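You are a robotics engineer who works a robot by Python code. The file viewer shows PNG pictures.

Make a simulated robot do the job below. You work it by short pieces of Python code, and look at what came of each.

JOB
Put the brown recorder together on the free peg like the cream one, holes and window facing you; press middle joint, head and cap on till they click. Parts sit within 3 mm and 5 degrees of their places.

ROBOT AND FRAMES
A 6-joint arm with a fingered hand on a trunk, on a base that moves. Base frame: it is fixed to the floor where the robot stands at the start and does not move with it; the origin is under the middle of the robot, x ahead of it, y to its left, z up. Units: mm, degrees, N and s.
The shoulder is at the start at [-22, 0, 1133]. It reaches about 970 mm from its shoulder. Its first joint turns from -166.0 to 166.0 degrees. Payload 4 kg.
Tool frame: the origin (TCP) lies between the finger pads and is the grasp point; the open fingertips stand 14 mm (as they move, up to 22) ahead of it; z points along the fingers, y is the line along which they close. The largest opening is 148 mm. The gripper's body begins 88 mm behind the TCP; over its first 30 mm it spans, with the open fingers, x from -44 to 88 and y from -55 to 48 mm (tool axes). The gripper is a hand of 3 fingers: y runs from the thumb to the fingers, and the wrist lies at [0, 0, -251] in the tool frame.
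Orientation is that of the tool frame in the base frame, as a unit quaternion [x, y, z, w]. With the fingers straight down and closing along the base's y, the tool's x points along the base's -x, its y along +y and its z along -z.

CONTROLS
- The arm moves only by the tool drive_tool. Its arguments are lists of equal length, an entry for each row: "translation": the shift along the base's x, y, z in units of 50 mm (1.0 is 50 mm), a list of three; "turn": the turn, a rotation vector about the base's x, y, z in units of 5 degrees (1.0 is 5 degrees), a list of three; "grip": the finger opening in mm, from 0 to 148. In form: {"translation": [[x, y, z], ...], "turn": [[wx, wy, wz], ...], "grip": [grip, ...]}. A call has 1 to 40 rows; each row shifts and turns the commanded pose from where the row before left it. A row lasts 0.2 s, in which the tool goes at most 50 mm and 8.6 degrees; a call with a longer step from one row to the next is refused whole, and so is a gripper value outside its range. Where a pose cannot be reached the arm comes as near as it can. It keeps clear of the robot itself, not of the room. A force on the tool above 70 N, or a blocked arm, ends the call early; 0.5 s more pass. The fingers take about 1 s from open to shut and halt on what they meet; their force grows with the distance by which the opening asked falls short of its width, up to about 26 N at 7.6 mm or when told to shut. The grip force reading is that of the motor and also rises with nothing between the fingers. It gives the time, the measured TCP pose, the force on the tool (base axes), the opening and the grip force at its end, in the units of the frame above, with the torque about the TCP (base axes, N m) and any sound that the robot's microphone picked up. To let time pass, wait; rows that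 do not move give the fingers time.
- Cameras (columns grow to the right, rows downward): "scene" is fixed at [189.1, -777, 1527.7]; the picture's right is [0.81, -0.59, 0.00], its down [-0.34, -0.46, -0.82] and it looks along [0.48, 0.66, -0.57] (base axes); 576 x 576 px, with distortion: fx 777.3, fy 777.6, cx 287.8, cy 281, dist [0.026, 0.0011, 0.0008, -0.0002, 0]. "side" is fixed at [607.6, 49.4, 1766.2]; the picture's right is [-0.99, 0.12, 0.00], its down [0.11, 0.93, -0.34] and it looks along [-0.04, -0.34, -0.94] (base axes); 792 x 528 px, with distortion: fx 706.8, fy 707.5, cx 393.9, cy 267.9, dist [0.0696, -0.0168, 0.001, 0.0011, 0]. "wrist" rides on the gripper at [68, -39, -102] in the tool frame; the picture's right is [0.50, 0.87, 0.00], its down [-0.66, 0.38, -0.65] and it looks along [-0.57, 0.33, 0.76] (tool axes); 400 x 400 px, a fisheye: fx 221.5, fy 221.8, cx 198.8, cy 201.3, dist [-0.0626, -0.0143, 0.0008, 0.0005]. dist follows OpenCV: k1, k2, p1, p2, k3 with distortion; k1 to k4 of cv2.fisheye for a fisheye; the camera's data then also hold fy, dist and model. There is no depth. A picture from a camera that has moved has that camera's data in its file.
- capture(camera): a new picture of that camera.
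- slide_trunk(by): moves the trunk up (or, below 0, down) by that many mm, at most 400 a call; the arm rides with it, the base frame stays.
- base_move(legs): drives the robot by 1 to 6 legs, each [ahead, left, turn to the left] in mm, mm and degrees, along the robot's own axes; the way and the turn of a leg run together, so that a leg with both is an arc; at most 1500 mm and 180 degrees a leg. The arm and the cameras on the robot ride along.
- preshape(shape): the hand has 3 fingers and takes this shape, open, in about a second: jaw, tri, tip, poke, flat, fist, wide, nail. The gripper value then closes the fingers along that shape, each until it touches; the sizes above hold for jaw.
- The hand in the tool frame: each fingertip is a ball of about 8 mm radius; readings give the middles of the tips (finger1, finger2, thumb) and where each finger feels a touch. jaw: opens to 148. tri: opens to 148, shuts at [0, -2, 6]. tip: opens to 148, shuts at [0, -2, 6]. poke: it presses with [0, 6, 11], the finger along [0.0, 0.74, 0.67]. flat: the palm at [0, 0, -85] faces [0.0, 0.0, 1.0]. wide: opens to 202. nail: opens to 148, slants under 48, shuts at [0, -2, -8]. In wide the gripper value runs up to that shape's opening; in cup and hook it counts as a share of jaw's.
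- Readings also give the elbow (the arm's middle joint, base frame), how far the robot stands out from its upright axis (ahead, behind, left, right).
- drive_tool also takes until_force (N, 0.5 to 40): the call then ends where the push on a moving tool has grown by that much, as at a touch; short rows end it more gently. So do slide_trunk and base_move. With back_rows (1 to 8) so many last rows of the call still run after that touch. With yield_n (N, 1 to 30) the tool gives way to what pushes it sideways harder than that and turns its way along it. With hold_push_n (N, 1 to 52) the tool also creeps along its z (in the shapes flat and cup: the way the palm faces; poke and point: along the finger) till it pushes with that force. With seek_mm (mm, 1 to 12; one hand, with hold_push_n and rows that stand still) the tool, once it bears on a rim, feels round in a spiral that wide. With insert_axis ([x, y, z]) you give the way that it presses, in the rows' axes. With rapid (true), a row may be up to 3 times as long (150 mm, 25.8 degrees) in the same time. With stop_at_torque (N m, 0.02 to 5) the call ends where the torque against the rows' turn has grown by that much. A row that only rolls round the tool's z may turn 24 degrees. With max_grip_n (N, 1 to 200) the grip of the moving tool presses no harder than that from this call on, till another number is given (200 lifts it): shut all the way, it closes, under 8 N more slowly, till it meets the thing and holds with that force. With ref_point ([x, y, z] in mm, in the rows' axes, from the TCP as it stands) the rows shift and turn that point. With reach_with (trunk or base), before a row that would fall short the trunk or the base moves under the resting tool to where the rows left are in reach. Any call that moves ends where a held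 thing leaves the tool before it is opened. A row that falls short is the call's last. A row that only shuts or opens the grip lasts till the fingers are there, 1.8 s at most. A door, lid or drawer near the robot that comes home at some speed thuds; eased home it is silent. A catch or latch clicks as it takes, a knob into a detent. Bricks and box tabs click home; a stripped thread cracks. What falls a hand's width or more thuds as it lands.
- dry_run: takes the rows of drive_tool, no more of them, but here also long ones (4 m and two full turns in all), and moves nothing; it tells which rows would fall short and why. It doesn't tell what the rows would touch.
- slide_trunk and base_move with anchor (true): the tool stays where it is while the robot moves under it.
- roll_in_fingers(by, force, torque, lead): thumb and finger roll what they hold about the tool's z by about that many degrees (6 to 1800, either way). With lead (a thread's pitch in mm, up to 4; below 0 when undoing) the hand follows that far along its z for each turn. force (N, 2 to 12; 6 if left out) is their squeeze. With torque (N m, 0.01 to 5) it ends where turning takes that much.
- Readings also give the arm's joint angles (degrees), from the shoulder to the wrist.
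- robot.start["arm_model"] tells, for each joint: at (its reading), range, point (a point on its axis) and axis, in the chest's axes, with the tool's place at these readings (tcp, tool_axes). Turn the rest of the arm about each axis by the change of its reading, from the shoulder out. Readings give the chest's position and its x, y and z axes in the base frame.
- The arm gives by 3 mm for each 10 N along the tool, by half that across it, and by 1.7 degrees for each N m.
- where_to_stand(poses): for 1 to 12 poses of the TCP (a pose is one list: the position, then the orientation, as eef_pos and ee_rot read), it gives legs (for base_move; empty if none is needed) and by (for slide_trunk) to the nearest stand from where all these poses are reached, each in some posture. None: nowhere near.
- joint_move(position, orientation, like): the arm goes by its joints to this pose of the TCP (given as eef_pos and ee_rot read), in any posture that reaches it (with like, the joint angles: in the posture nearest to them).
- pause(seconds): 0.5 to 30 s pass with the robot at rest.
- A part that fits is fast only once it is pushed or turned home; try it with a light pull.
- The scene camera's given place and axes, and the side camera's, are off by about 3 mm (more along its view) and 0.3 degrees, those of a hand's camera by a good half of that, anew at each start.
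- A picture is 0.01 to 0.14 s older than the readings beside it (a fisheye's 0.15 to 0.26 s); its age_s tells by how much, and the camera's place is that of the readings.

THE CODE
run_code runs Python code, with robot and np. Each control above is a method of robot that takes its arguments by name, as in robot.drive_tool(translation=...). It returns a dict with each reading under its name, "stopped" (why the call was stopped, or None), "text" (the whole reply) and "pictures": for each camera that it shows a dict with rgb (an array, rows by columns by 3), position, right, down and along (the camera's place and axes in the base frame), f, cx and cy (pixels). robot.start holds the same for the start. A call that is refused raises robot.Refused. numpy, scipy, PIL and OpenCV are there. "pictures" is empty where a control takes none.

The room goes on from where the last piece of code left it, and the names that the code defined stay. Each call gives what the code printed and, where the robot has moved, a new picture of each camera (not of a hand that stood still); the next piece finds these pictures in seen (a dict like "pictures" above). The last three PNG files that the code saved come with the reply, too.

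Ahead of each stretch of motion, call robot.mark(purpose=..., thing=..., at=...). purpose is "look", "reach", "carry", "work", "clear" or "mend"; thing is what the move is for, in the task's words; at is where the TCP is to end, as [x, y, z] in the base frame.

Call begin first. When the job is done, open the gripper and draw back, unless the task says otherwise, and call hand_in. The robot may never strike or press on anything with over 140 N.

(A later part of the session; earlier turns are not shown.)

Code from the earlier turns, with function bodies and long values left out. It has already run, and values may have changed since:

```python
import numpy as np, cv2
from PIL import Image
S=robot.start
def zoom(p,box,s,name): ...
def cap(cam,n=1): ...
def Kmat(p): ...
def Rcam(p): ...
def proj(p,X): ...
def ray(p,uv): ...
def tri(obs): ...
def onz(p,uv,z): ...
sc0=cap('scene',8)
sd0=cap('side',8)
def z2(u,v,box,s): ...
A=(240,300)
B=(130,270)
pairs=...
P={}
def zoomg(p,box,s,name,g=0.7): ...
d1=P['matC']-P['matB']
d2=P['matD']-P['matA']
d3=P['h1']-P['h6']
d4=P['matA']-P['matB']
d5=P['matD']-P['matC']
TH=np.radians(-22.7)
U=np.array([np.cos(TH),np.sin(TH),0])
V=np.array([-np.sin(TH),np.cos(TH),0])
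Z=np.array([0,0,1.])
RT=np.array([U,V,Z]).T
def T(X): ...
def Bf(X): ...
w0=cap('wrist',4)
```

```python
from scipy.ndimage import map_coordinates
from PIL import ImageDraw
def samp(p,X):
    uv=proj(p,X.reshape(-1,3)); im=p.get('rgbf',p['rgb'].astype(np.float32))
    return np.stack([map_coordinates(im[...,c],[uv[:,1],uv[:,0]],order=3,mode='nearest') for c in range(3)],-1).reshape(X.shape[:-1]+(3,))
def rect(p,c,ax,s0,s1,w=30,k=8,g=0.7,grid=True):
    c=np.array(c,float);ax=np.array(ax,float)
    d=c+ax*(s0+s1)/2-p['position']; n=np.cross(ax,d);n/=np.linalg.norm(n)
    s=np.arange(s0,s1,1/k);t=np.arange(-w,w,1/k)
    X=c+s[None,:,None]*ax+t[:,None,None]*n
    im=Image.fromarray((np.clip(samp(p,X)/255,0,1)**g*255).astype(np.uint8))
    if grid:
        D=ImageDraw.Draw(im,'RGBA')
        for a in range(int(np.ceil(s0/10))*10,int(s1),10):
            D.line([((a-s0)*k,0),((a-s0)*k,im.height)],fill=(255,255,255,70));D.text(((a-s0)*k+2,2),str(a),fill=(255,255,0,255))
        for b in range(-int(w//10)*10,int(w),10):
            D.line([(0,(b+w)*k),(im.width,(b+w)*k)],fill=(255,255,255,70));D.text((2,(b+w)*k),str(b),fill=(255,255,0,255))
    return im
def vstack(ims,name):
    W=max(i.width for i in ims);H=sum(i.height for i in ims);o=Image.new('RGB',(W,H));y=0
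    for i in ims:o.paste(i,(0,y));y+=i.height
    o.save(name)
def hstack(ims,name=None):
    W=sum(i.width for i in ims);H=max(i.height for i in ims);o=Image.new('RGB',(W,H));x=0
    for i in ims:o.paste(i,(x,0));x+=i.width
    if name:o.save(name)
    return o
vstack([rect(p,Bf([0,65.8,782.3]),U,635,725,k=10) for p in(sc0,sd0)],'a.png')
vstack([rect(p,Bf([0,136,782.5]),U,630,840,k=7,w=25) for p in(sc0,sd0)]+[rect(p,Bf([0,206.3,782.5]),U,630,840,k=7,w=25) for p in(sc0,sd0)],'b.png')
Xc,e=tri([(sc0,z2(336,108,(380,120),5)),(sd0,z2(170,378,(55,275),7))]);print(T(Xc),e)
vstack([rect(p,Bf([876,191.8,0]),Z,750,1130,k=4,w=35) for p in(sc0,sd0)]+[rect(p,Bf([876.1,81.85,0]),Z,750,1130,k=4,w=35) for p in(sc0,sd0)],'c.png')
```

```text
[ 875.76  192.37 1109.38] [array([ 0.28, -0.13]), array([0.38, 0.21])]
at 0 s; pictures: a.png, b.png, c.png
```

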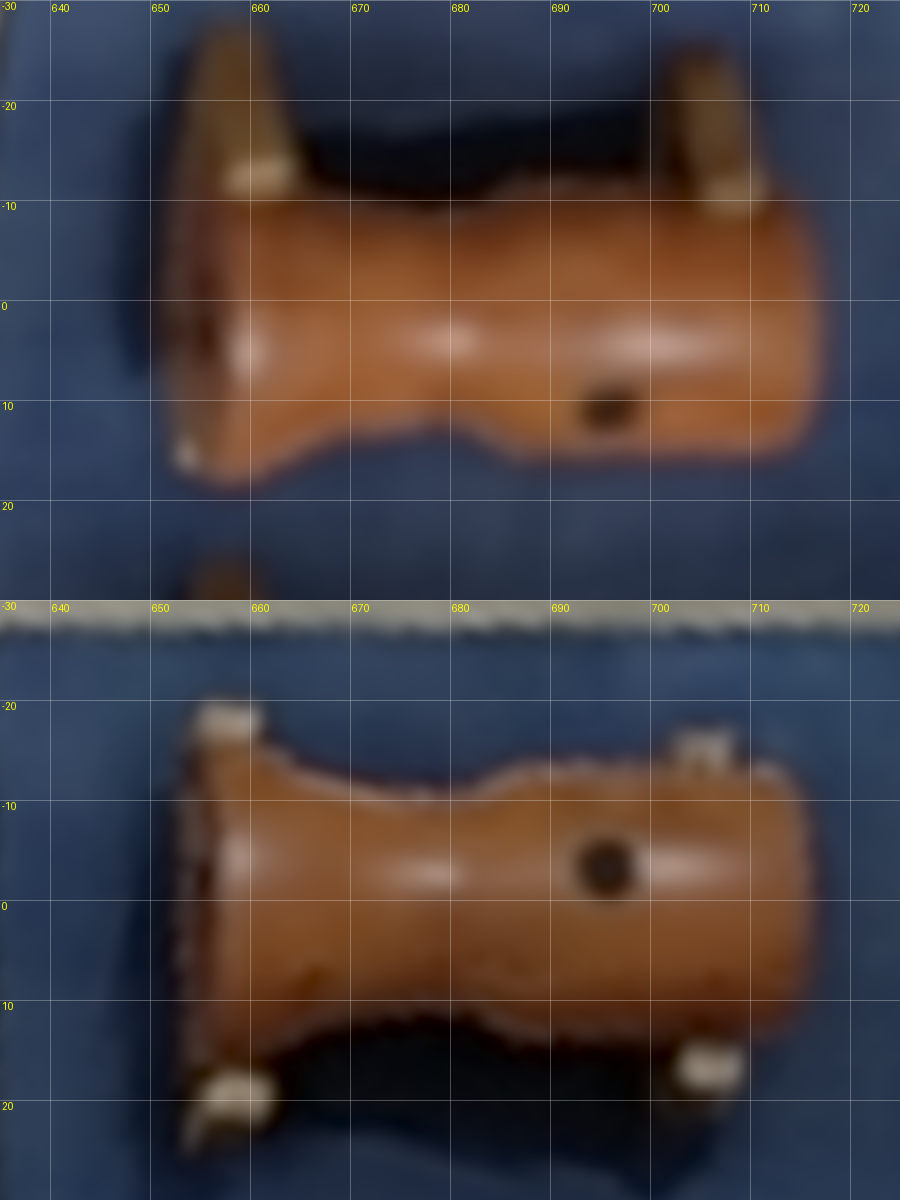

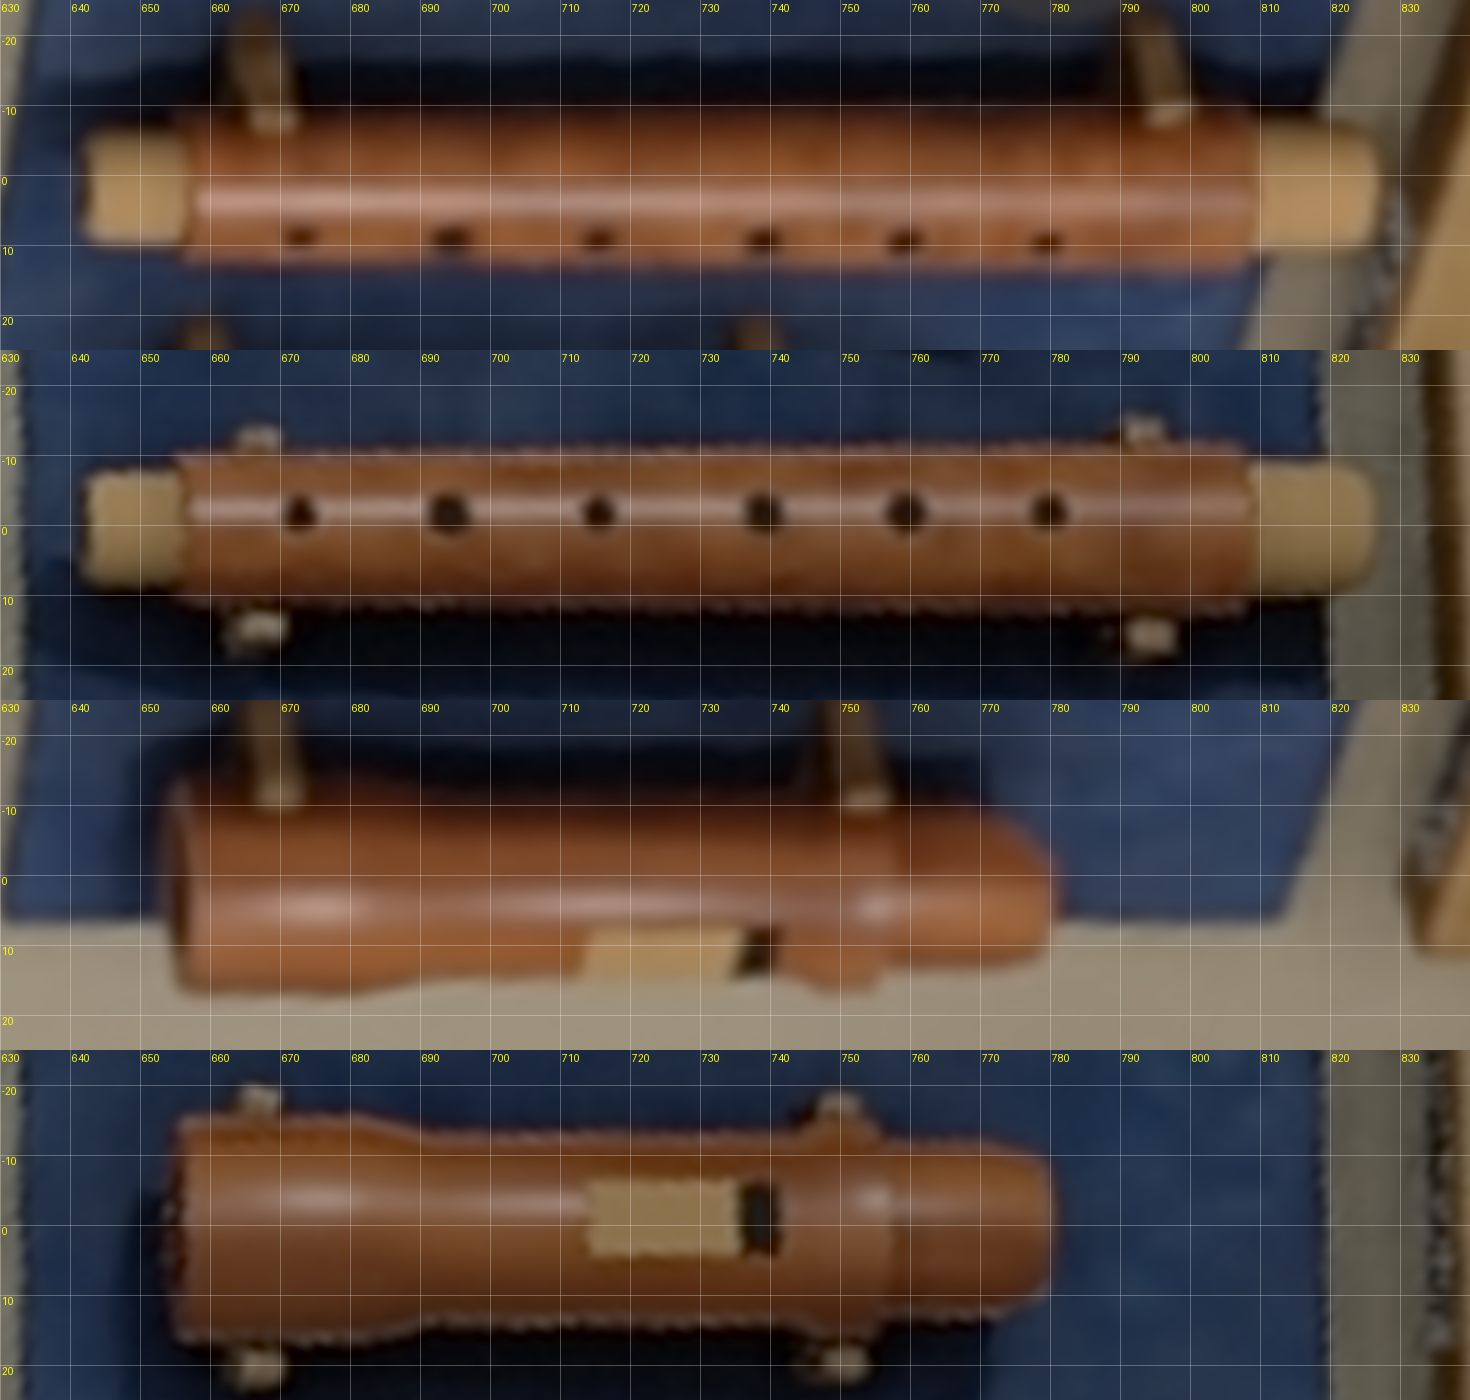

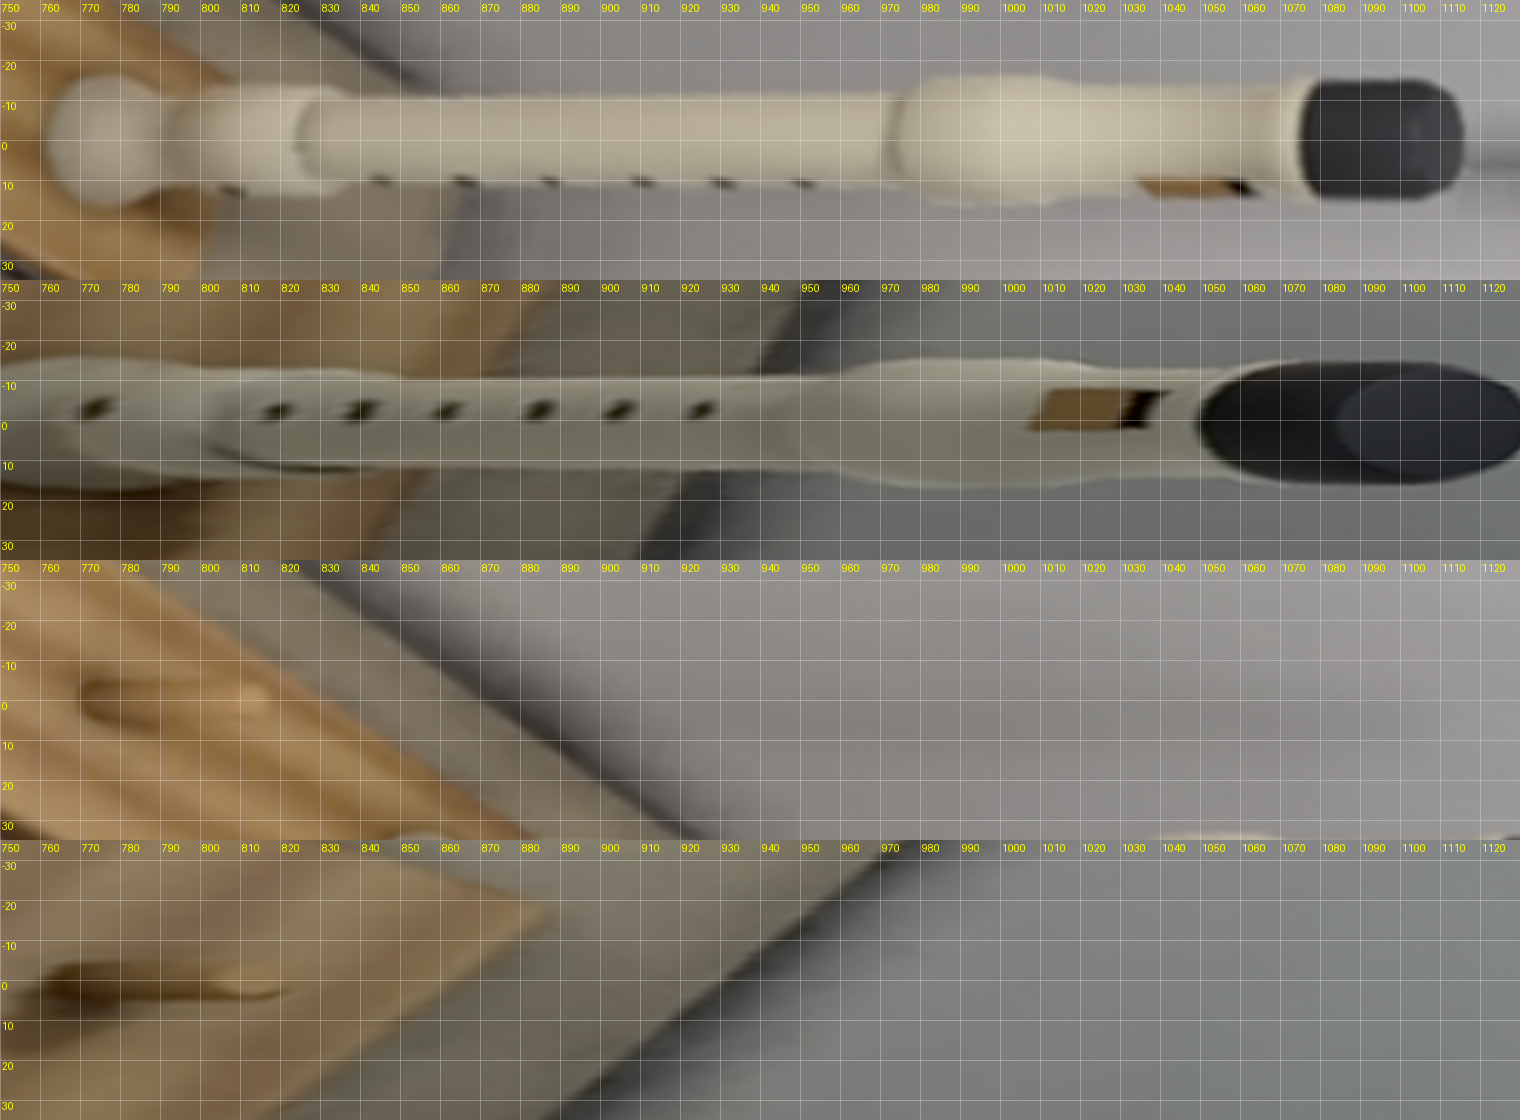

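```python
from scipy.spatial.transform import Rotation as Rot, Slerp
def pose(r): return np.array(r['eef_pos'],float),Rot.from_quat(r['ee_rot']).as_matrix()
p0,R0=pose(S)
def toolray(p,uv,p_,R_): return R_.T@(p['position']-p_),R_.T@ray(p,uv)
print('cam in tool',R0.T@(w0['position']-p0),R0.T@Rcam(w0).T)
er=np.array([np.cos(np.pi/6),.5,0]);en=np.array([.5,-np.cos(np.pi/6),0])
for nm,uv,off in[('j2',(1037,541),9),('j3',(995,402),8),('tip',(970,375),0),('base',(940,945),0),('prox',(965,860),0),('prox2',(1025,620),0)]:
    o,d=toolray(w0,z2(*uv,(0,0),3),p0,R0);t=(off-o@en)/(d@en);X=o+t*d;print(nm,X@er,X[2],t)
AM=S['arm_model']
def fk(q,cp,cR):
    Rr=np.eye(3);t=np.zeros(3);pts=[]
    for i in range(7):
        a=np.array(AM['axis'][i]);pt=np.array(AM['point'][i])
        pts.append(cp+cR@(Rr@pt+t))
        if np.linalg.norm(a)<.5:continue
        Ri=Rot.from_rotvec(a/np.linalg.norm(a)*np.radians(q[i]-AM['at'][i])).as_matrix()
        t=t+Rr@(pt-Ri@pt);Rr=Rr@Ri
    return cp+cR@(Rr@np.array(AM['tcp'])+t),cR@Rr@np.array(AM['tool_axes']).T,np.array(pts)
def chest(r): return np.array(r['chest position'],float),np.array(r['chest axes'],float).T
print(fk(S['joint angles'],*chest(S)))
from scipy.optimize import least_squares
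def ik(p,R,q0,cp,cR):
    idx=[0,1,3,4,5,6]
    def f(x):
        q=np.zeros(7);q[idx]=x;a,b,_=fk(q,cp,cR)
        return np.r_[a-p,200*Rot.from_matrix(b@R.T).as_rotvec(),1e-3*(x-np.array(q0)[idx])]
    s=least_squares(f,np.array(q0,float)[idx]);q=np.zeros(7);q[idx]=s.x;return q,np.linalg.norm(s.fun[:6])
def RfromT(x=None,y=None,z=None):
    z=np.array(z,float);z/=np.linalg.norm(z)
    if x is not None: x=np.array(x,float);x-=z*(x@z);x/=np.linalg.norm(x);y=np.cross(z,x)
    else: y=np.array(y,float);y-=z*(y@z);y/=np.linalg.norm(y);x=np.cross(y,z)
    return RT@np.array([x,y,z]).T
a=np.radians(15)
Rdown=RfromT(x=[-1,0,0],z=[0,0,-1]);Rhor=RfromT(x=[0,0,-1],z=[1,0,0])
Rfp=RfromT(y=[-1,0,0],z=[-np.sin(a),0,-np.cos(a)]);Rfl=RfromT(y=[0,0,-1],z=[np.cos(a),0,-np.sin(a)])
poses={'footpick':([697,66,784],Rfp),'footplace':([873,82,815],Rfl),'midpick':([731,142,786],Rdown),'midplace':([876,88,907],Rhor),'headpick':([712,213,786],Rdown),'headplace':([876,88,1040],Rhor),'cappick':([771,83,782],Rdown),'capplace':([876,82,1140],Rdown)}
for bu,bv in[(275,40),(275,82)]:
    Rz=Rot.from_euler('z',TH).as_matrix();cp=Bf([bu,bv,0])+Rz@np.array(S['chest position']);cR=Rz@chest(S)[1]
    print(bu,bv)
    for k,(p,R) in poses.items():
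        q0=[0,10,0,110,0,50 if 'pick' in k or 'cap' in k else -70,-180 if 'foot' not in k else -90]
        q,e=ik(Bf(p),R,q0,cp,cR);print(k,q,round(e,2))
print('frame',T(onz(sc0,(231,572),0)),T(onz(sd0,(342,512),0)))
```

```text
cam in tool [  67.2   -40.6  -102.22] [[ 0.5  -0.65 -0.57]
 [ 0.87  0.38  0.33]
 [-0.   -0.66  0.76]]
j2 66.35669927918964 -46.84740795375316 86.3012278191665
j3 78.3178417787915 -14.009492010727882 114.48703442377195
tip 84.58998449841614 9.842045710533299 139.52309515247575
base 38.09611470741288 -85.79350758225912 70.69936269194197
prox 42.935157085239865 -77.32147044856016 73.30658996023196
prox2 61.90131029893017 -50.322151735518005 89.43245991407105
(array([ 198.04, -369.85, 1038.9 ]), array([[-1., -0.,  0.],
       [-0.,  1., -0.],
       [-0., -0., -1.]]), array([[ -44.32,    0.2 ,  966.87],
       [ -23.43,    0.2 , 1133.06],
       [   1.85,  -21.47, 1240.35],
       [  77.39, -104.8 , 1480.12],
       [ 125.73, -203.07, 1438.93],
       [ 197.75, -369.65, 1289.58],
       [ 197.87, -369.71, 1219.62]]))
275 40
footpick [  -2.84   47.14    0.     99.89    0.6    40.8  -177.63] 0.0
footplace [  -5.84   62.6     0.    113.71    5.92  -78.5  -180.38] 0.0
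midpick [-11.79  44.27   0.   104.93  -3.61  23.82 -74.99] 0.0
midplace [ -6.83  58.34   0.   117.45   6.79 -92.99 -90.5 ] 0.0
headpick [-20.23  44.69   0.   104.57  -6.05  24.12 -64.38] 0.0
headplace [ -7.12  36.89   0.   127.38   7.15 -81.56 -91.94] 0.0
cappick [ -4.63  47.17   0.    97.88  -1.23  27.81 -84.3 ] 0.0
capplace [ -4.07  34.69   0.    53.78  -0.51  84.38 -85.91] 0.0
275 82
footpick [   1.79   47.1     0.     99.98   -0.37   40.75 -181.49] 0.0
footplace [   0.03   62.54    0.    114.1    -0.03  -78.82 -179.99] 0.0
midpick [ -6.99  43.64   0.   106.42  -2.23  22.83 -81.  ] 0.0
midplace [ -0.83  58.26   0.   117.96   0.83 -93.39 -90.05] 0.0
headpick [-15.59  43.52   0.   107.37  -5.06  22.27 -69.83] 0.0
headplace [ -0.87  36.71   0.   127.92   0.88 -81.8  -90.23] 0.0
cappick [ -0.08  46.99   0.    98.28  -0.02  27.56 -89.89] 0.0
capplace [  0.02  34.36   0.    54.35   0.01  84.12 -90.02] 0.0
frame [590.57 410.74  -0.  ] [666.26 286.45   0.  ]
at 0 s; pictures: none, as the robot has not moved
```

```python
zoomg(w0,(150,150,290,330),8,'a.png')
zoomg(sc0,(130,250,330,576),4,'b.png')
for uv in[(522,567),(715,546),(668,520),(640,503),(930,430),(180,232),(545,560)]:
    print(uv,T(onz(w0,z2(*uv,(0,0),3),0)))
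for uv in[(463,2),(445,200),(440,290),(222,2),(235,320),(195,2),(185,2)]:
    d=T(ray(sc0,uv));o=T(sc0['position']);print(uv,'u=950:',o+d*(950-o[0])/d[0],'v=380',o+d*(380-o[1])/d[1])
L=[list(Bf(p))+list(Rot.from_matrix(R).as_quat()) for p,R in poses.values()]
r=robot.where_to_stand(poses=[[float(x) for x in l] for l in L]);print(r)
```

```text
(522, 567) [944.18 272.37   0.  ]
(715, 546) [577.6  477.95   0.  ]
(668, 520) [622.61 362.05   0.  ]
(640, 503) [645.36 293.44   0.  ]
(930, 430) [ 38.27 493.54   0.  ]
(180, 232) [ 947.25 -803.99    0.  ]
(545, 560) [891.88 288.43   0.  ]
(463, 2) u=950: [ 950.    353.41 1232.22] v=380 [ 962.68  380.   1224.35]
(445, 200) u=950: [950.   327.98 942.2 ] v=380 [975.46 380.   910.86]
(440, 290) u=950: [950.   303.14 788.87] v=380 [988.61 380.   728.91]
(222, 2) u=950: [ 950.   2566.12  643.3 ] v=380 [ 626.03  380.   1245.62]
(235, 320) u=950: [  950.    2645.83 -1046.04] v=380 [622.35 380.   726.68]
(195, 2) u=950: [ 950.   3522.96  388.24] v=380 [ 591.19  380.   1247.72]
(185, 2) u=950: [ 950.   4033.77  252.04] v=380 [ 578.42  380.   1248.48]
{'stopped': None, 'text': 'legs: [[375.0, -225.0, 0.0]]\nby: 0.0', 'legs': [[375.0, -225.0, 0.0]], 'by': 0.0, 'pictures': {}}
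at 0 s; pictures: scene, wrist, side, a.png, b.png
```

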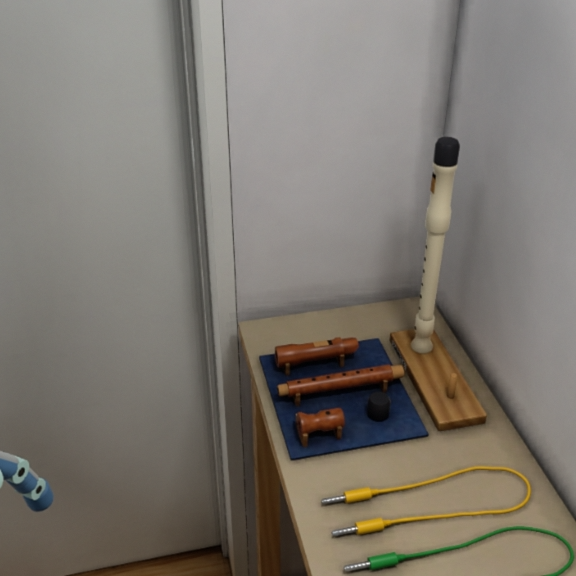

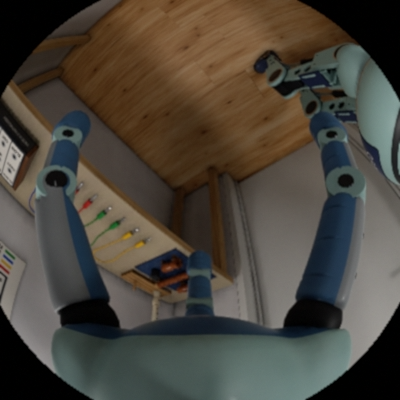

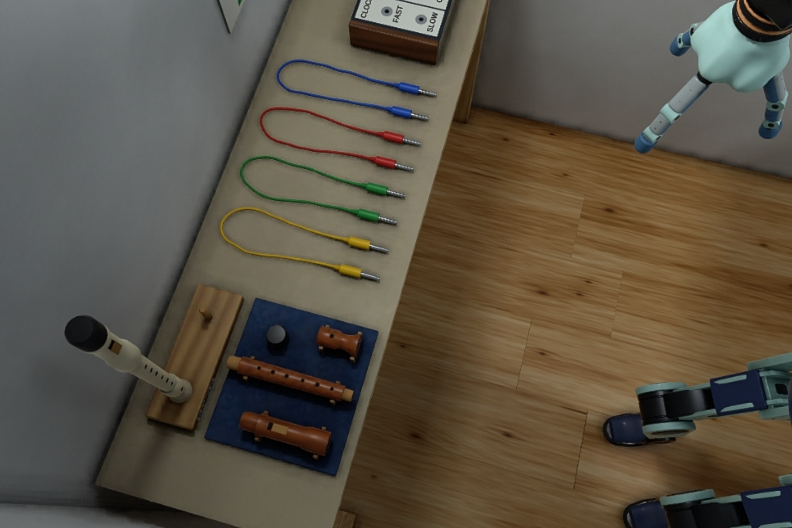

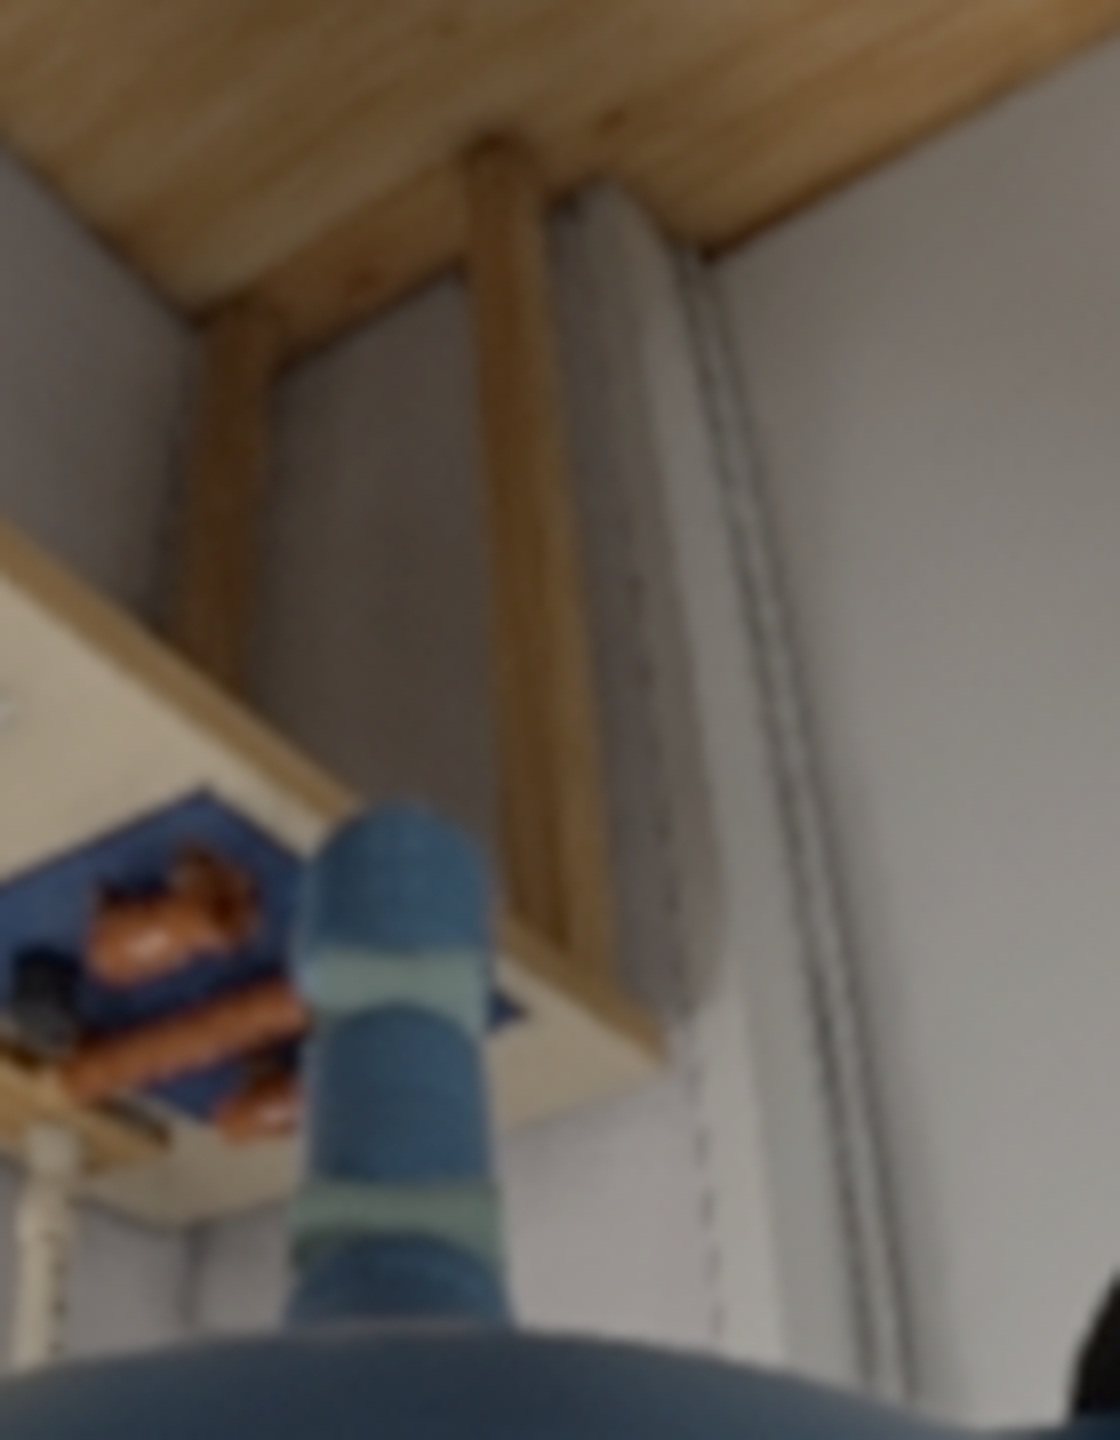

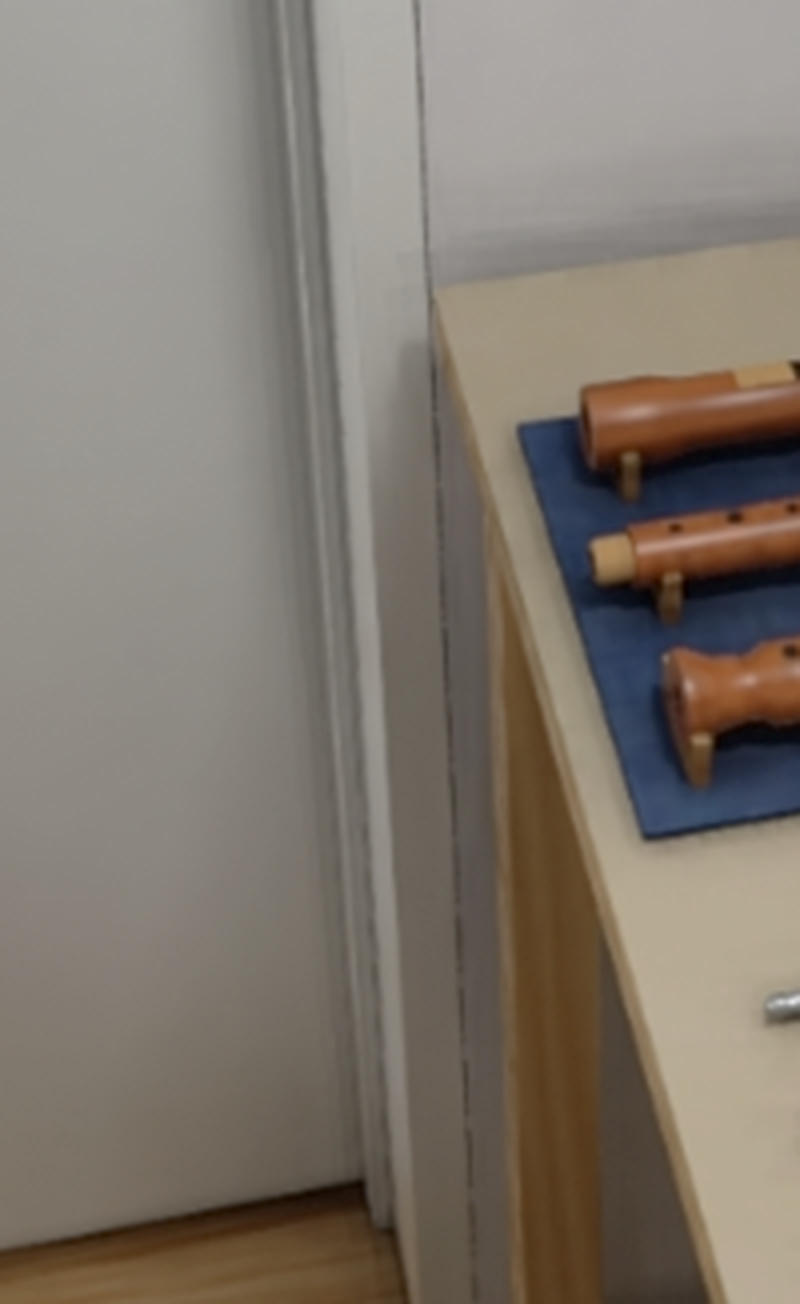

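```python
c30=np.cos(np.pi/6)
def Rfoot(a,b=0):
    # finger1 toward the foot's top end (+u), hand leaning away by a, to the right by b
    a=np.radians(a)
    z=np.array([-np.sin(a),0,-np.cos(a)]);f=np.array([np.cos(a),0,-np.sin(a)]);g=np.cross(z,f)
    x=c30*f-.5*g;y=.5*f+c30*g
    return RT@Rot.from_euler('x',b,degrees=True).as_matrix()@np.array([x,y,z]).T
UP=Rot.from_rotvec(-V*np.pi/2).as_matrix()
print(T(UP@U),T(UP@Z))
poses['footpick']=([697,66,784],Rfoot(15));poses['footplace']=([873,82,815],UP@Rfoot(15))
L=[[float(x) for x in list(Bf(p))+list(Rot.from_matrix(R).as_quat())] for p,R in poses.values()]
r=robot.where_to_stand(poses=L);print(r['text'])
legs=r['legs']
if not legs or np.hypot(*legs[0][:2])<330:
    robot.mark(purpose='reach',thing='foot joint of the brown recorder',at=[float(x) for x in Bf([489,-340,1040])])
    r=robot.base_move(legs=[[292,-28,-23]]);print(r['text']);last=r
```

```text
[ 0. -0.  1.] [-1.  0.  0.]
legs: [[375.0, -75.0, 0.0]]
by: 0.0
at 0 s; pictures: scene, wrist, side
```

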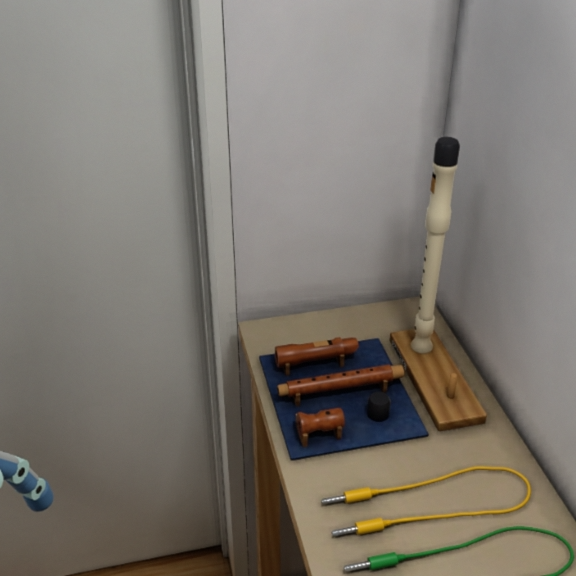

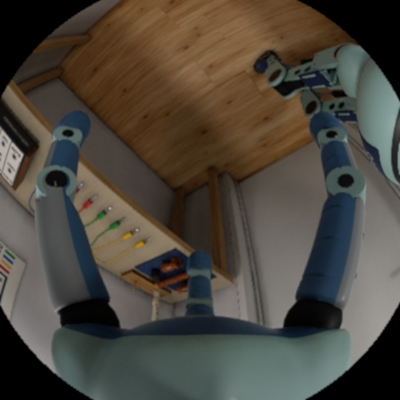

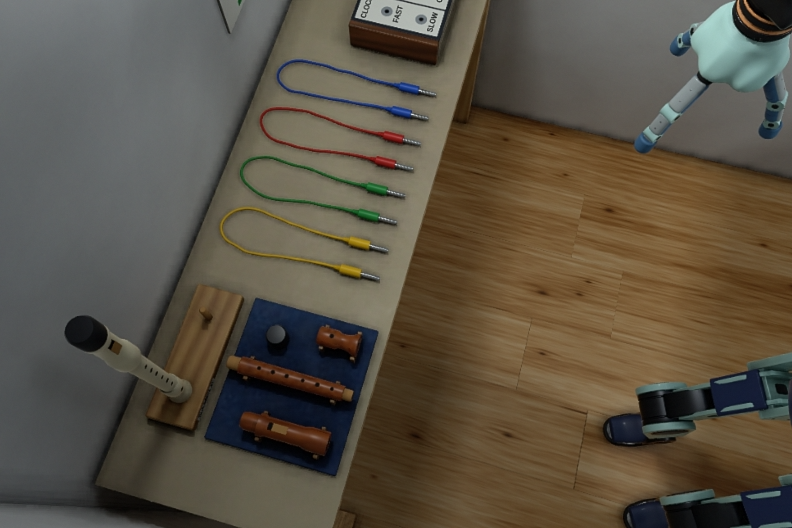

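```python
for k,l in zip(poses,L):
    print(k,robot.where_to_stand(poses=[l])['text'].replace('\n',' '))
# pretend-stand test: shift poses as if the base stood at (bu,bv) facing the table
for bu,bv in[(290,30),(320,30),(350,30)]:
    L2=[[float(x) for x in list(np.array(p)-[bu,bv,0])+list(Rot.from_matrix(RT.T@R).as_quat())] for p,R in poses.values()]
    print(bu,bv,robot.where_to_stand(poses=L2)['text'].replace('\n',' '))
    for k,l in zip(poses,L2):
        t=robot.where_to_stand(poses=[l])
        if t['legs'] or t['by']: print('  ',k,t['text'].replace('\n',' '))
```

```text
footpick legs: [[225.0, -75.0, 0.0]] by: 0.0
footplace legs: [[150.0, 0.0, 0.0]] by: 0.0
midpick legs: [[225.0, 0.0, 0.0]] by: 0.0
midplace legs: [[150.0, 0.0, 0.0]] by: 0.0
headpick legs: [[225.0, 0.0, 0.0]] by: 0.0
headplace legs: [[75.0, -75.0, 0.0]] by: 0.0
cappick legs: [[225.0, -75.0, 0.0]] by: 0.0
capplace legs: [[375.0, -150.0, 0.0]] by: 0.0
290 30 legs: [[75.0, 0.0, 0.0]] by: 0.0
   capplace legs: [[150.0, 0.0, 0.0]] by: 0.0
320 30 legs: [[75.0, -75.0, 0.0]] by: 0.0
   capplace legs: [[75.0, 0.0, 0.0]] by: 0.0
350 30 legs: [] by: 0.0
   capplace legs: [[75.0, 0.0, 0.0]] by: 0.0
at 0 s; pictures: scene, wrist, side
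```

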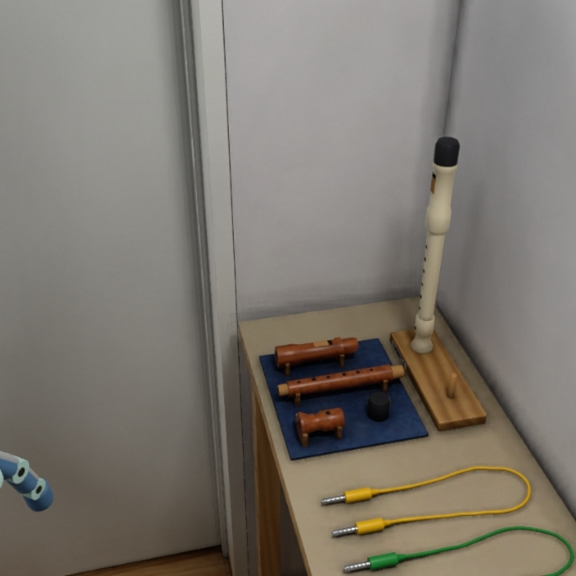

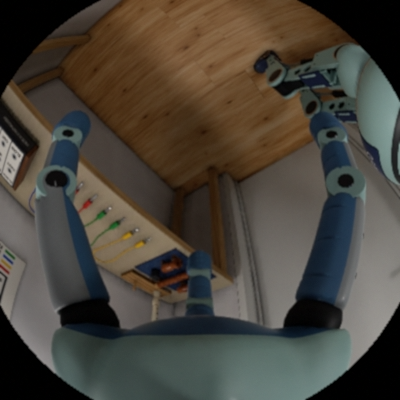

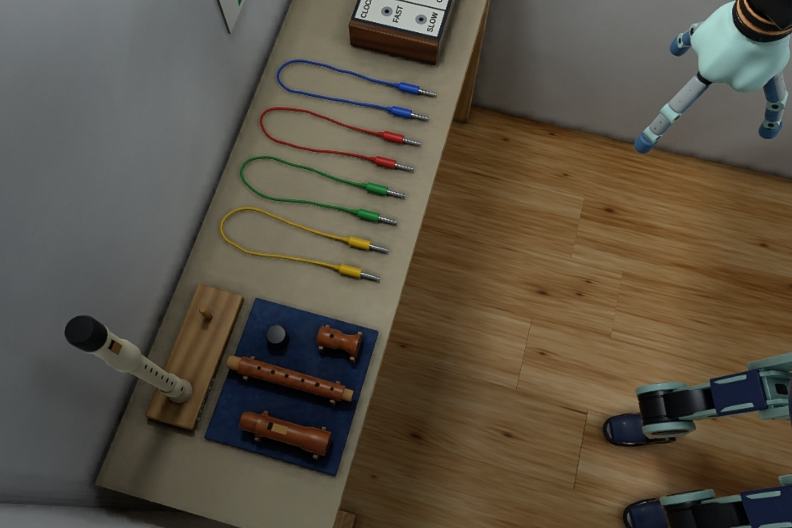

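```python
def rows_to(p,R,p1,R1,n=1):
    t=(np.array(p1)-p)/50/n;w=np.degrees(Rot.from_matrix(R1@R.T).as_rotvec())/5/n
    return [t.tolist()]*n,[w.tolist()]*n
for x in (600,575,550):
    t,w=rows_to(p0,R0,[x,50,1145],RT.T@Rdown,4)
    print(x,robot.dry_run(translation=t,turn=w,grip=[148]*4)['text'])
for x in (575,550):
  for z in(905,1045):
    t,w=rows_to(p0,R0,[x,50,z],RT.T@Rhor,4)
    print(x,z,robot.dry_run(translation=t,turn=w,grip=[148]*4)['text'])
```

```text
600 every row is in reach
fingertips at the last pose, as now bent (base frame): [[529.0, 91.0, 1138.0], [671.0, 91.0, 1138.0], [600.0, -32.0, 1138.0]]
575 every row is in reach
fingertips at the last pose, as now bent (base frame): [[504.0, 91.0, 1138.0], [646.0, 91.0, 1138.0], [575.0, -32.0, 1138.0]]
550 every row is in reach
fingertips at the last pose, as now bent (base frame): [[479.0, 91.0, 1138.0], [621.0, 91.0, 1138.0], [550.0, -32.0, 1138.0]]
575 905 would fall short: row 1, 2, 3, 4 (row 1: joint 6 at its end (1 is at the shoulder); short by 24.0 mm and 5.0 degrees; another posture of the arm reaches the last pose; with reach_with the robot looks for a place from which the rows are in reach)
fingertips at the last pose, as now bent (base frame): [[581.0, 91.0, 833.0], [581.0, 91.0, 975.0], [581.0, -32.0, 904.0]]
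575 1045 would fall short: row 2, 3, 4 (row 2: joint 6 at its end (1 is at the shoulder); short by 138.0 mm and 23.0 degrees; another posture of the arm reaches the last pose; with reach_with the robot looks for a place from which the rows are in reach)
fingertips at the last pose, as now bent (base frame): [[581.0, 91.0, 973.0], [581.0, 91.0, 1115.0], [581.0, -32.0, 1044.0]]
550 905 would fall short: row 1, 2, 3, 4 (row 1: joint 6 at its end (1 is at the shoulder); short by 33.0 mm and 6.0 degrees; another posture of the arm reaches the last pose; with reach_with the robot looks for a place from which the rows are in reach)
fingertips at the last pose, as now bent (base frame): [[556.0, 91.0, 833.0], [556.0, 91.0, 975.0], [556.0, -32.0, 904.0]]
550 1045 would fall short: row 1, 2, 3, 4 (row 1: joint 6 at its end (1 is at the shoulder); short by 11.0 mm and 2.0 degrees; another posture of the arm reaches the last pose; with reach_with the robot looks for a place from which the rows are in reach)
fingertips at the last pose, as now bent (base frame): [[556.0, 91.0, 973.0], [556.0, 91.0, 1115.0], [556.0, -32.0, 1044.0]]
at 0 s; pictures: scene, wrist, side
```

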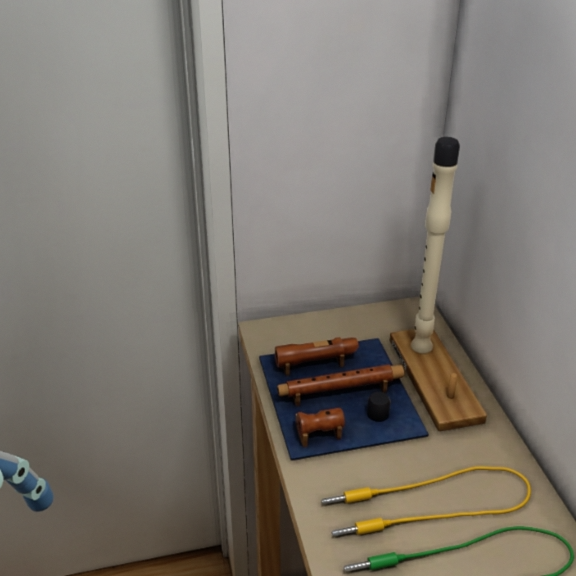

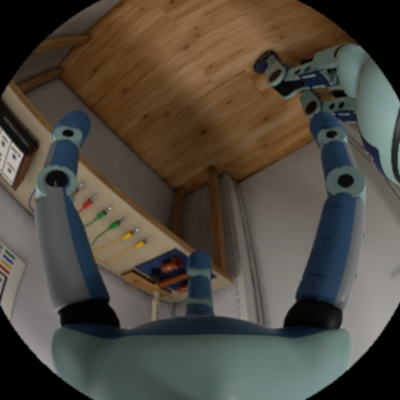

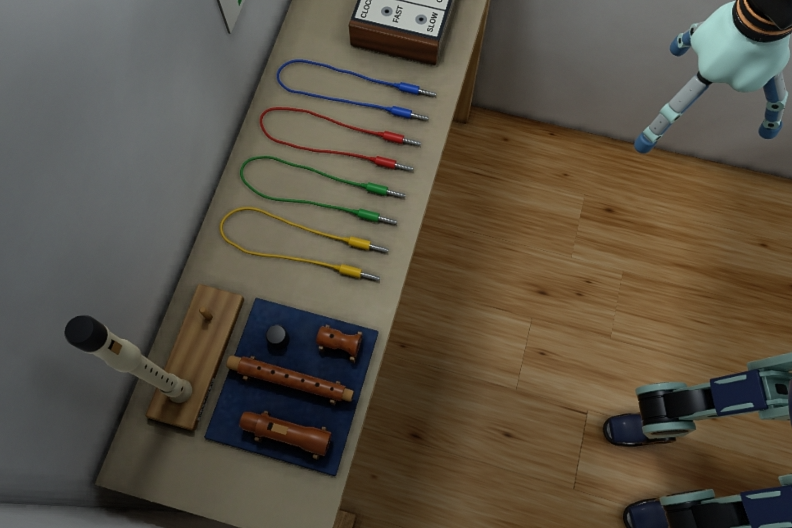

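```python
fl=lambda v:[float(x) for x in v]
robot.mark(purpose='reach',thing='foot joint of the brown recorder',at=fl(Bf([495,-335,1040])))
r=robot.base_move(legs=[[300,-28,-23]]);print(r['text']);last=r
print(T(np.r_[r['robot x, y, heading'][:2],0]),T(r['eef_pos']))
```

```text
time: 2.4
eef_pos: [330.4, -504.5, 1037.7]
ee_rot: [0.196, 0.981, 0.0, 0.0]
wrist_force: [0.2, 0.2, -0.1]
torque: [-0.01, 0.02, 0.02]
gripper_width: 147.7
gripper_force: 0.0
shape: jaw
fingertips: [[70.5, 41.3, 5.9], [-70.9, 40.7, 5.4], [0.0, -81.7, 5.6]]
joint angles: [61.6, 12.7, 0.0, 113.6, 8.2, 50.5, -156.7]
elbow: [322.6, -213.4, 1478.1]
trunk travel left (down, up): [-282.0, 35.0]
robot x, y, heading: [285.3, -89.5, -22.4]
stands out: [282.0, 272.0, 359.0, 461.0]
chest position: [240.2, -67.8, 1135.4]
chest axes: [[0.9157, -0.3818, -0.1252], [0.3848, 0.923, -0.0001], [0.1156, -0.0481, 0.9921]]
[297.74  27.53   0.  ] [ 499.5  -337.92 1037.7 ]
at 2 s; pictures: scene, wrist, side
```

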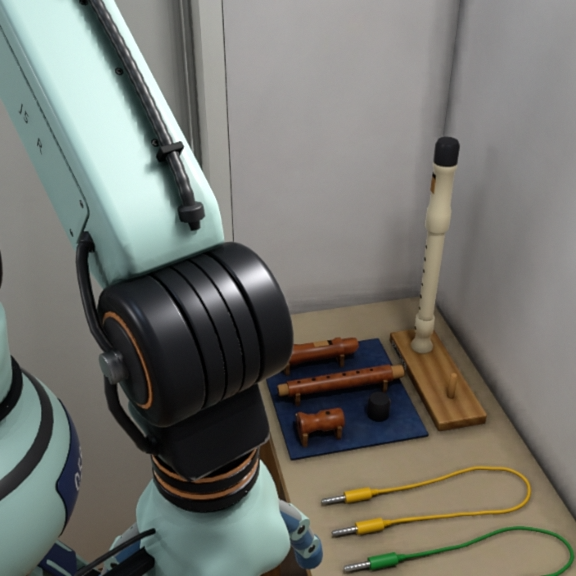

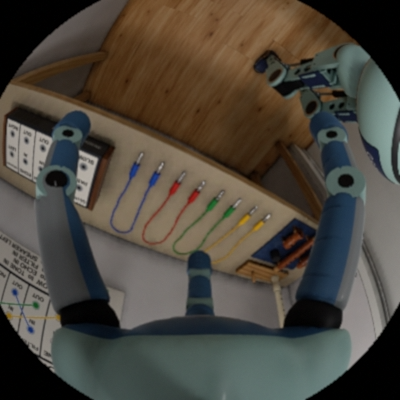

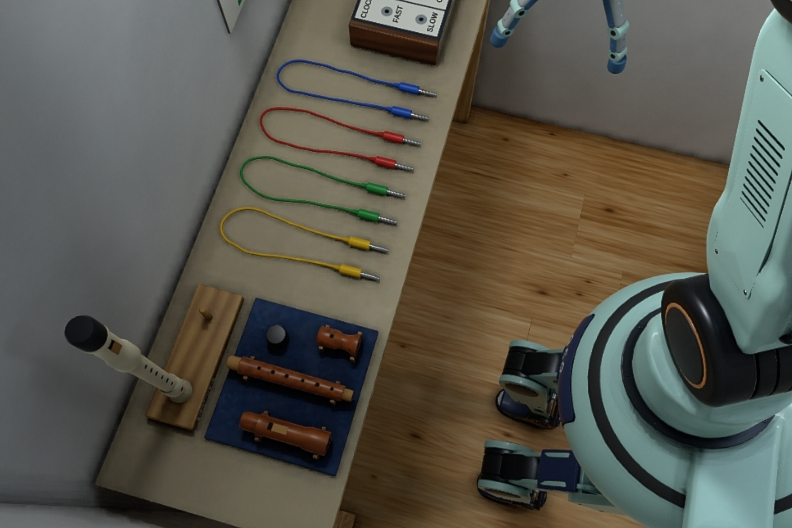

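```python
def handpts(Rt=25,box=True,j2=(48,-39),j3=(38,-10)):
    pts=[]
    for ang in(30,150,270):
        e=np.array([np.cos(np.radians(ang)),np.sin(np.radians(ang)),0])
        ch=[(38,-86,10),(j2[0],j2[1],10),(j3[0],j3[1],9),(Rt,6,8)]
        for A_,B_ in zip(ch[:-1],ch[1:]):
            for t in np.linspace(0,1,8):
                q=np.array(A_)*(1-t)+np.array(B_)*t;pts.append(np.r_[e*q[0]+Z*q[1],q[2]])
    for z in np.linspace(-136,-86,8):
        for t in np.linspace(0,2*np.pi,72,endpoint=False):
            c,s=np.cos(t),np.sin(t)
            k=1/max(abs(c)/44,abs(s)/48) if box else 48
            pts.append([k*c,k*s,z,0])
    for z in(-150,-170,-190):pts.append([0,0,z,40])
    pts.append([0,0,-251,70]);pts.append([68,-39,-108,21])
    return np.array(pts)
def dcyl(X,c,r,z0,z1):
    a=np.hypot(X[:,0]-c[0],X[:,1]-c[1])-r;b=np.maximum(X[:,2]-z1,z0-X[:,2])
    return np.where((a>0)&(b>0),np.hypot(a,b),np.maximum(a,b))
def dbox(X,lo,hi):
    d=np.maximum(np.maximum(np.array(lo)-X,X-np.array(hi)),-1e9);return np.linalg.norm(np.maximum(d,0),axis=1)+np.minimum(d.max(1),0)
def clear(pT,R,H):
    X=np.array(pT)+H[:,:3]@(RT.T@R).T;rr=H[:,3]
    return {k:round(float((v-rr).min()),1) for k,v in dict(cap=dcyl(X,(771,83.4),15,750,792),mid=dbox(X,(642,124,750),(824,148,796)),table=dbox(X,(616,-800,700),(943,337,759.5)),stand=dbox(X,(841,38,750),(910,236,772))).items()}
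ef=np.array([c30,.5,0])
for a in(12,16):
  for b in(0,10,20,30):
    R=Rfoot(a,b);Rt=24.8
    mid=np.array([0,0,6])-ef*Rt/2   # middle of the pinching pair, tool frame
    pk=np.array([655+30.5,65.8,784])-T(R@mid);pl=np.array([876.1,81.9,771.5+30.5])-T(UP@R@mid)
    print(a,b,T(R[:,2]),'pick',clear(pk,R,handpts(33))['table'],clear(pk,R,handpts(33))['cap'],'box',clear(pl,UP@R,handpts()),'cyl',clear(pl,UP@R,handpts(box=False))['cap'])
```

```text
12 0 [-0.21  0.   -0.98] pick 7.1 9.1 box {'cap': -9.6, 'mid': -3.6, 'table': 15.0, 'stand': 17.9} cyl -5.7
12 10 [-0.21  0.17 -0.96] pick 7.2 10.5 box {'cap': -11.2, 'mid': 0.1, 'table': 15.0, 'stand': 17.9} cyl -4.1
12 20 [-0.21  0.33 -0.92] pick 7.5 11.9 box {'cap': -5.3, 'mid': 9.2, 'table': 15.0, 'stand': 17.9} cyl 0.6
12 30 [-0.21  0.49 -0.85] pick 2.9 13.0 box {'cap': 7.3, 'mid': 17.2, 'table': 15.0, 'stand': 17.9} cyl 9.2
16 0 [-0.28 -0.   -0.96] pick 4.0 6.2 box {'cap': -5.4, 'mid': -0.8, 'table': 22.0, 'stand': 19.1} cyl 1.1
16 10 [-0.28  0.17 -0.95] pick 4.2 7.6 box {'cap': -10.5, 'mid': 1.7, 'table': 22.0, 'stand': 19.1} cyl 1.8
16 20 [-0.28  0.33 -0.9 ] pick 4.7 9.0 box {'cap': -2.3, 'mid': 10.0, 'table': 22.0, 'stand': 19.1} cyl 5.9
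16 30 [-0.28  0.48 -0.83] pick 3.2 10.3 box {'cap': 10.9, 'mid': 17.6, 'table': 22.0, 'stand': 19.1} cyl 13.8
at 2 s; pictures: none, as the robot has not moved
```

```python
A_F,B_F=19,25
Rfp=Rfoot(A_F,B_F);Rt=24.8
midf=np.array([0,0,6])-ef*Rt/2
pk=np.array([655+31,65.8,784])-T(Rfp@midf);pl=np.array([876.1,81.9,771.5+31])-T(UP@Rfp@midf)
print(pk,clear(pk,Rfp,handpts(31)),pl,clear(pl,UP@Rfp,handpts()))
cmd=list(pose(last))
def mkrows(path,start=None):
    p,R=start if start is not None else cmd;t=[];w=[]
    for p1,R1 in path:
        t.append(fl((np.array(p1)-p)/50));w.append(fl(np.degrees(Rot.from_matrix(R1@R.T).as_rotvec())/5));p,R=np.array(p1,float),R1
    return t,w
def ease(n,k=.25):
    x=(np.arange(n)+.5)/n;v=np.minimum(1,np.minimum(x,1-x)/k+.12);return np.cumsum(v)/v.sum()
def line(p1,R1,n,start=None,k=.25):
    p,R=start if start is not None else cmd;rv=Rot.from_matrix(R1@R.T).as_rotvec()
    return [(p+(np.array(p1)-p)*s,Rot.from_rotvec(rv*s).as_matrix()@R) for s in (ease(n,k) if k else np.arange(1,n+1)/n)]
def report(r):
    p,R=pose(r)
    print('t',r['time'],'stop:',r['stopped'],'| T pos',T(p),'err',T(p-cmd[0]),'rot err',T(np.degrees(Rot.from_matrix(R@cmd[1].T).as_rotvec())),'F',T(r['wrist_force']),'M',T(r['torque']),'w',r['gripper_width'],r['gripper_force'])
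    known={'stopped','text','time','eef_pos','ee_rot','wrist_force','torque','gripper_width','gripper_force','shape','elbow','trunk travel left (down, up)','robot x, y, heading','stands out','chest position','chest axes','pictures'}
    print({k:v for k,v in r.items() if k not in known})
def go(path,grip,dry=False,**kw):
    global last
    t,w=mkrows(path);g=[float(grip)]*len(t) if np.isscalar(grip) else fl(grip)
    if dry:
        print(len(t),'rows, max step',max(np.linalg.norm(t,axis=1))*50,max(np.linalg.norm(w,axis=1))*5,robot.dry_run(translation=t,turn=w,grip=g)['text']);return
    r=robot.drive_tool(translation=t,turn=w,grip=g,**kw);last=r
    cmd[0],cmd[1]=np.array(path[-1][0],float),path[-1][1]
    report(r)
    if r['stopped']: print(r['text']);cmd[0],cmd[1]=pose(r)
    return r
pre=Bf(pk)-Rfp[:,2]*55
q0=np.array(last['joint angles']);q1,e=ik(pre,Rfp,[0,40,0,100,0,40,60],*chest(last));print(q1,e)
n=33;path=[]
pa,Ra,_=fk(q0,*chest(last));dp=cmd[0]-pa;dR=Rot.from_matrix(cmd[1]@Ra.T).as_rotvec()
for s in ease(n,.15):
    p,R,_=fk(q0+(q1-q0)*s,*chest(last));path.append((p+dp*(1-s),Rot.from_rotvec(dR*(1-s)).as_matrix()@R))
print(np.array([T(p) for p,R in path[::3]]))
go(path,46,dry=True)
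```

```text
[699.68  65.11 785.48] {'cap': 7.1, 'mid': 26.3, 'table': 3.7, 'stand': 79.4} [874.62  81.21 816.18] {'cap': 7.0, 'mid': 14.6, 'table': 27.8, 'stand': 20.5}
[ 9.44 45.88  0.   96.74 25.26 57.36 27.32] 2.1468474044110852e-05
[[ 502.49 -336.51 1036.14]
 [ 527.43 -323.42 1022.86]
 [ 565.43 -298.27 1001.41]
 [ 600.5  -268.18  979.81]
 [ 632.02 -233.49  958.18]
 [ 659.38 -194.63  936.62]
 [ 682.05 -152.13  915.24]
 [ 699.56 -106.59  894.13]
 [ 711.52  -58.65  873.37]
 [ 717.63   -9.03  853.05]
 [ 718.13   32.24  836.82]]
33 rows, max step 18.06946442630616 5.33264253576972 every row is in reach
fingertips at the last pose, as now bent (base frame): [[753.0, -254.0, 804.0], [614.0, -284.0, 810.0], [664.0, -165.0, 870.0]]
at 2 s; pictures: scene, wrist, side
```

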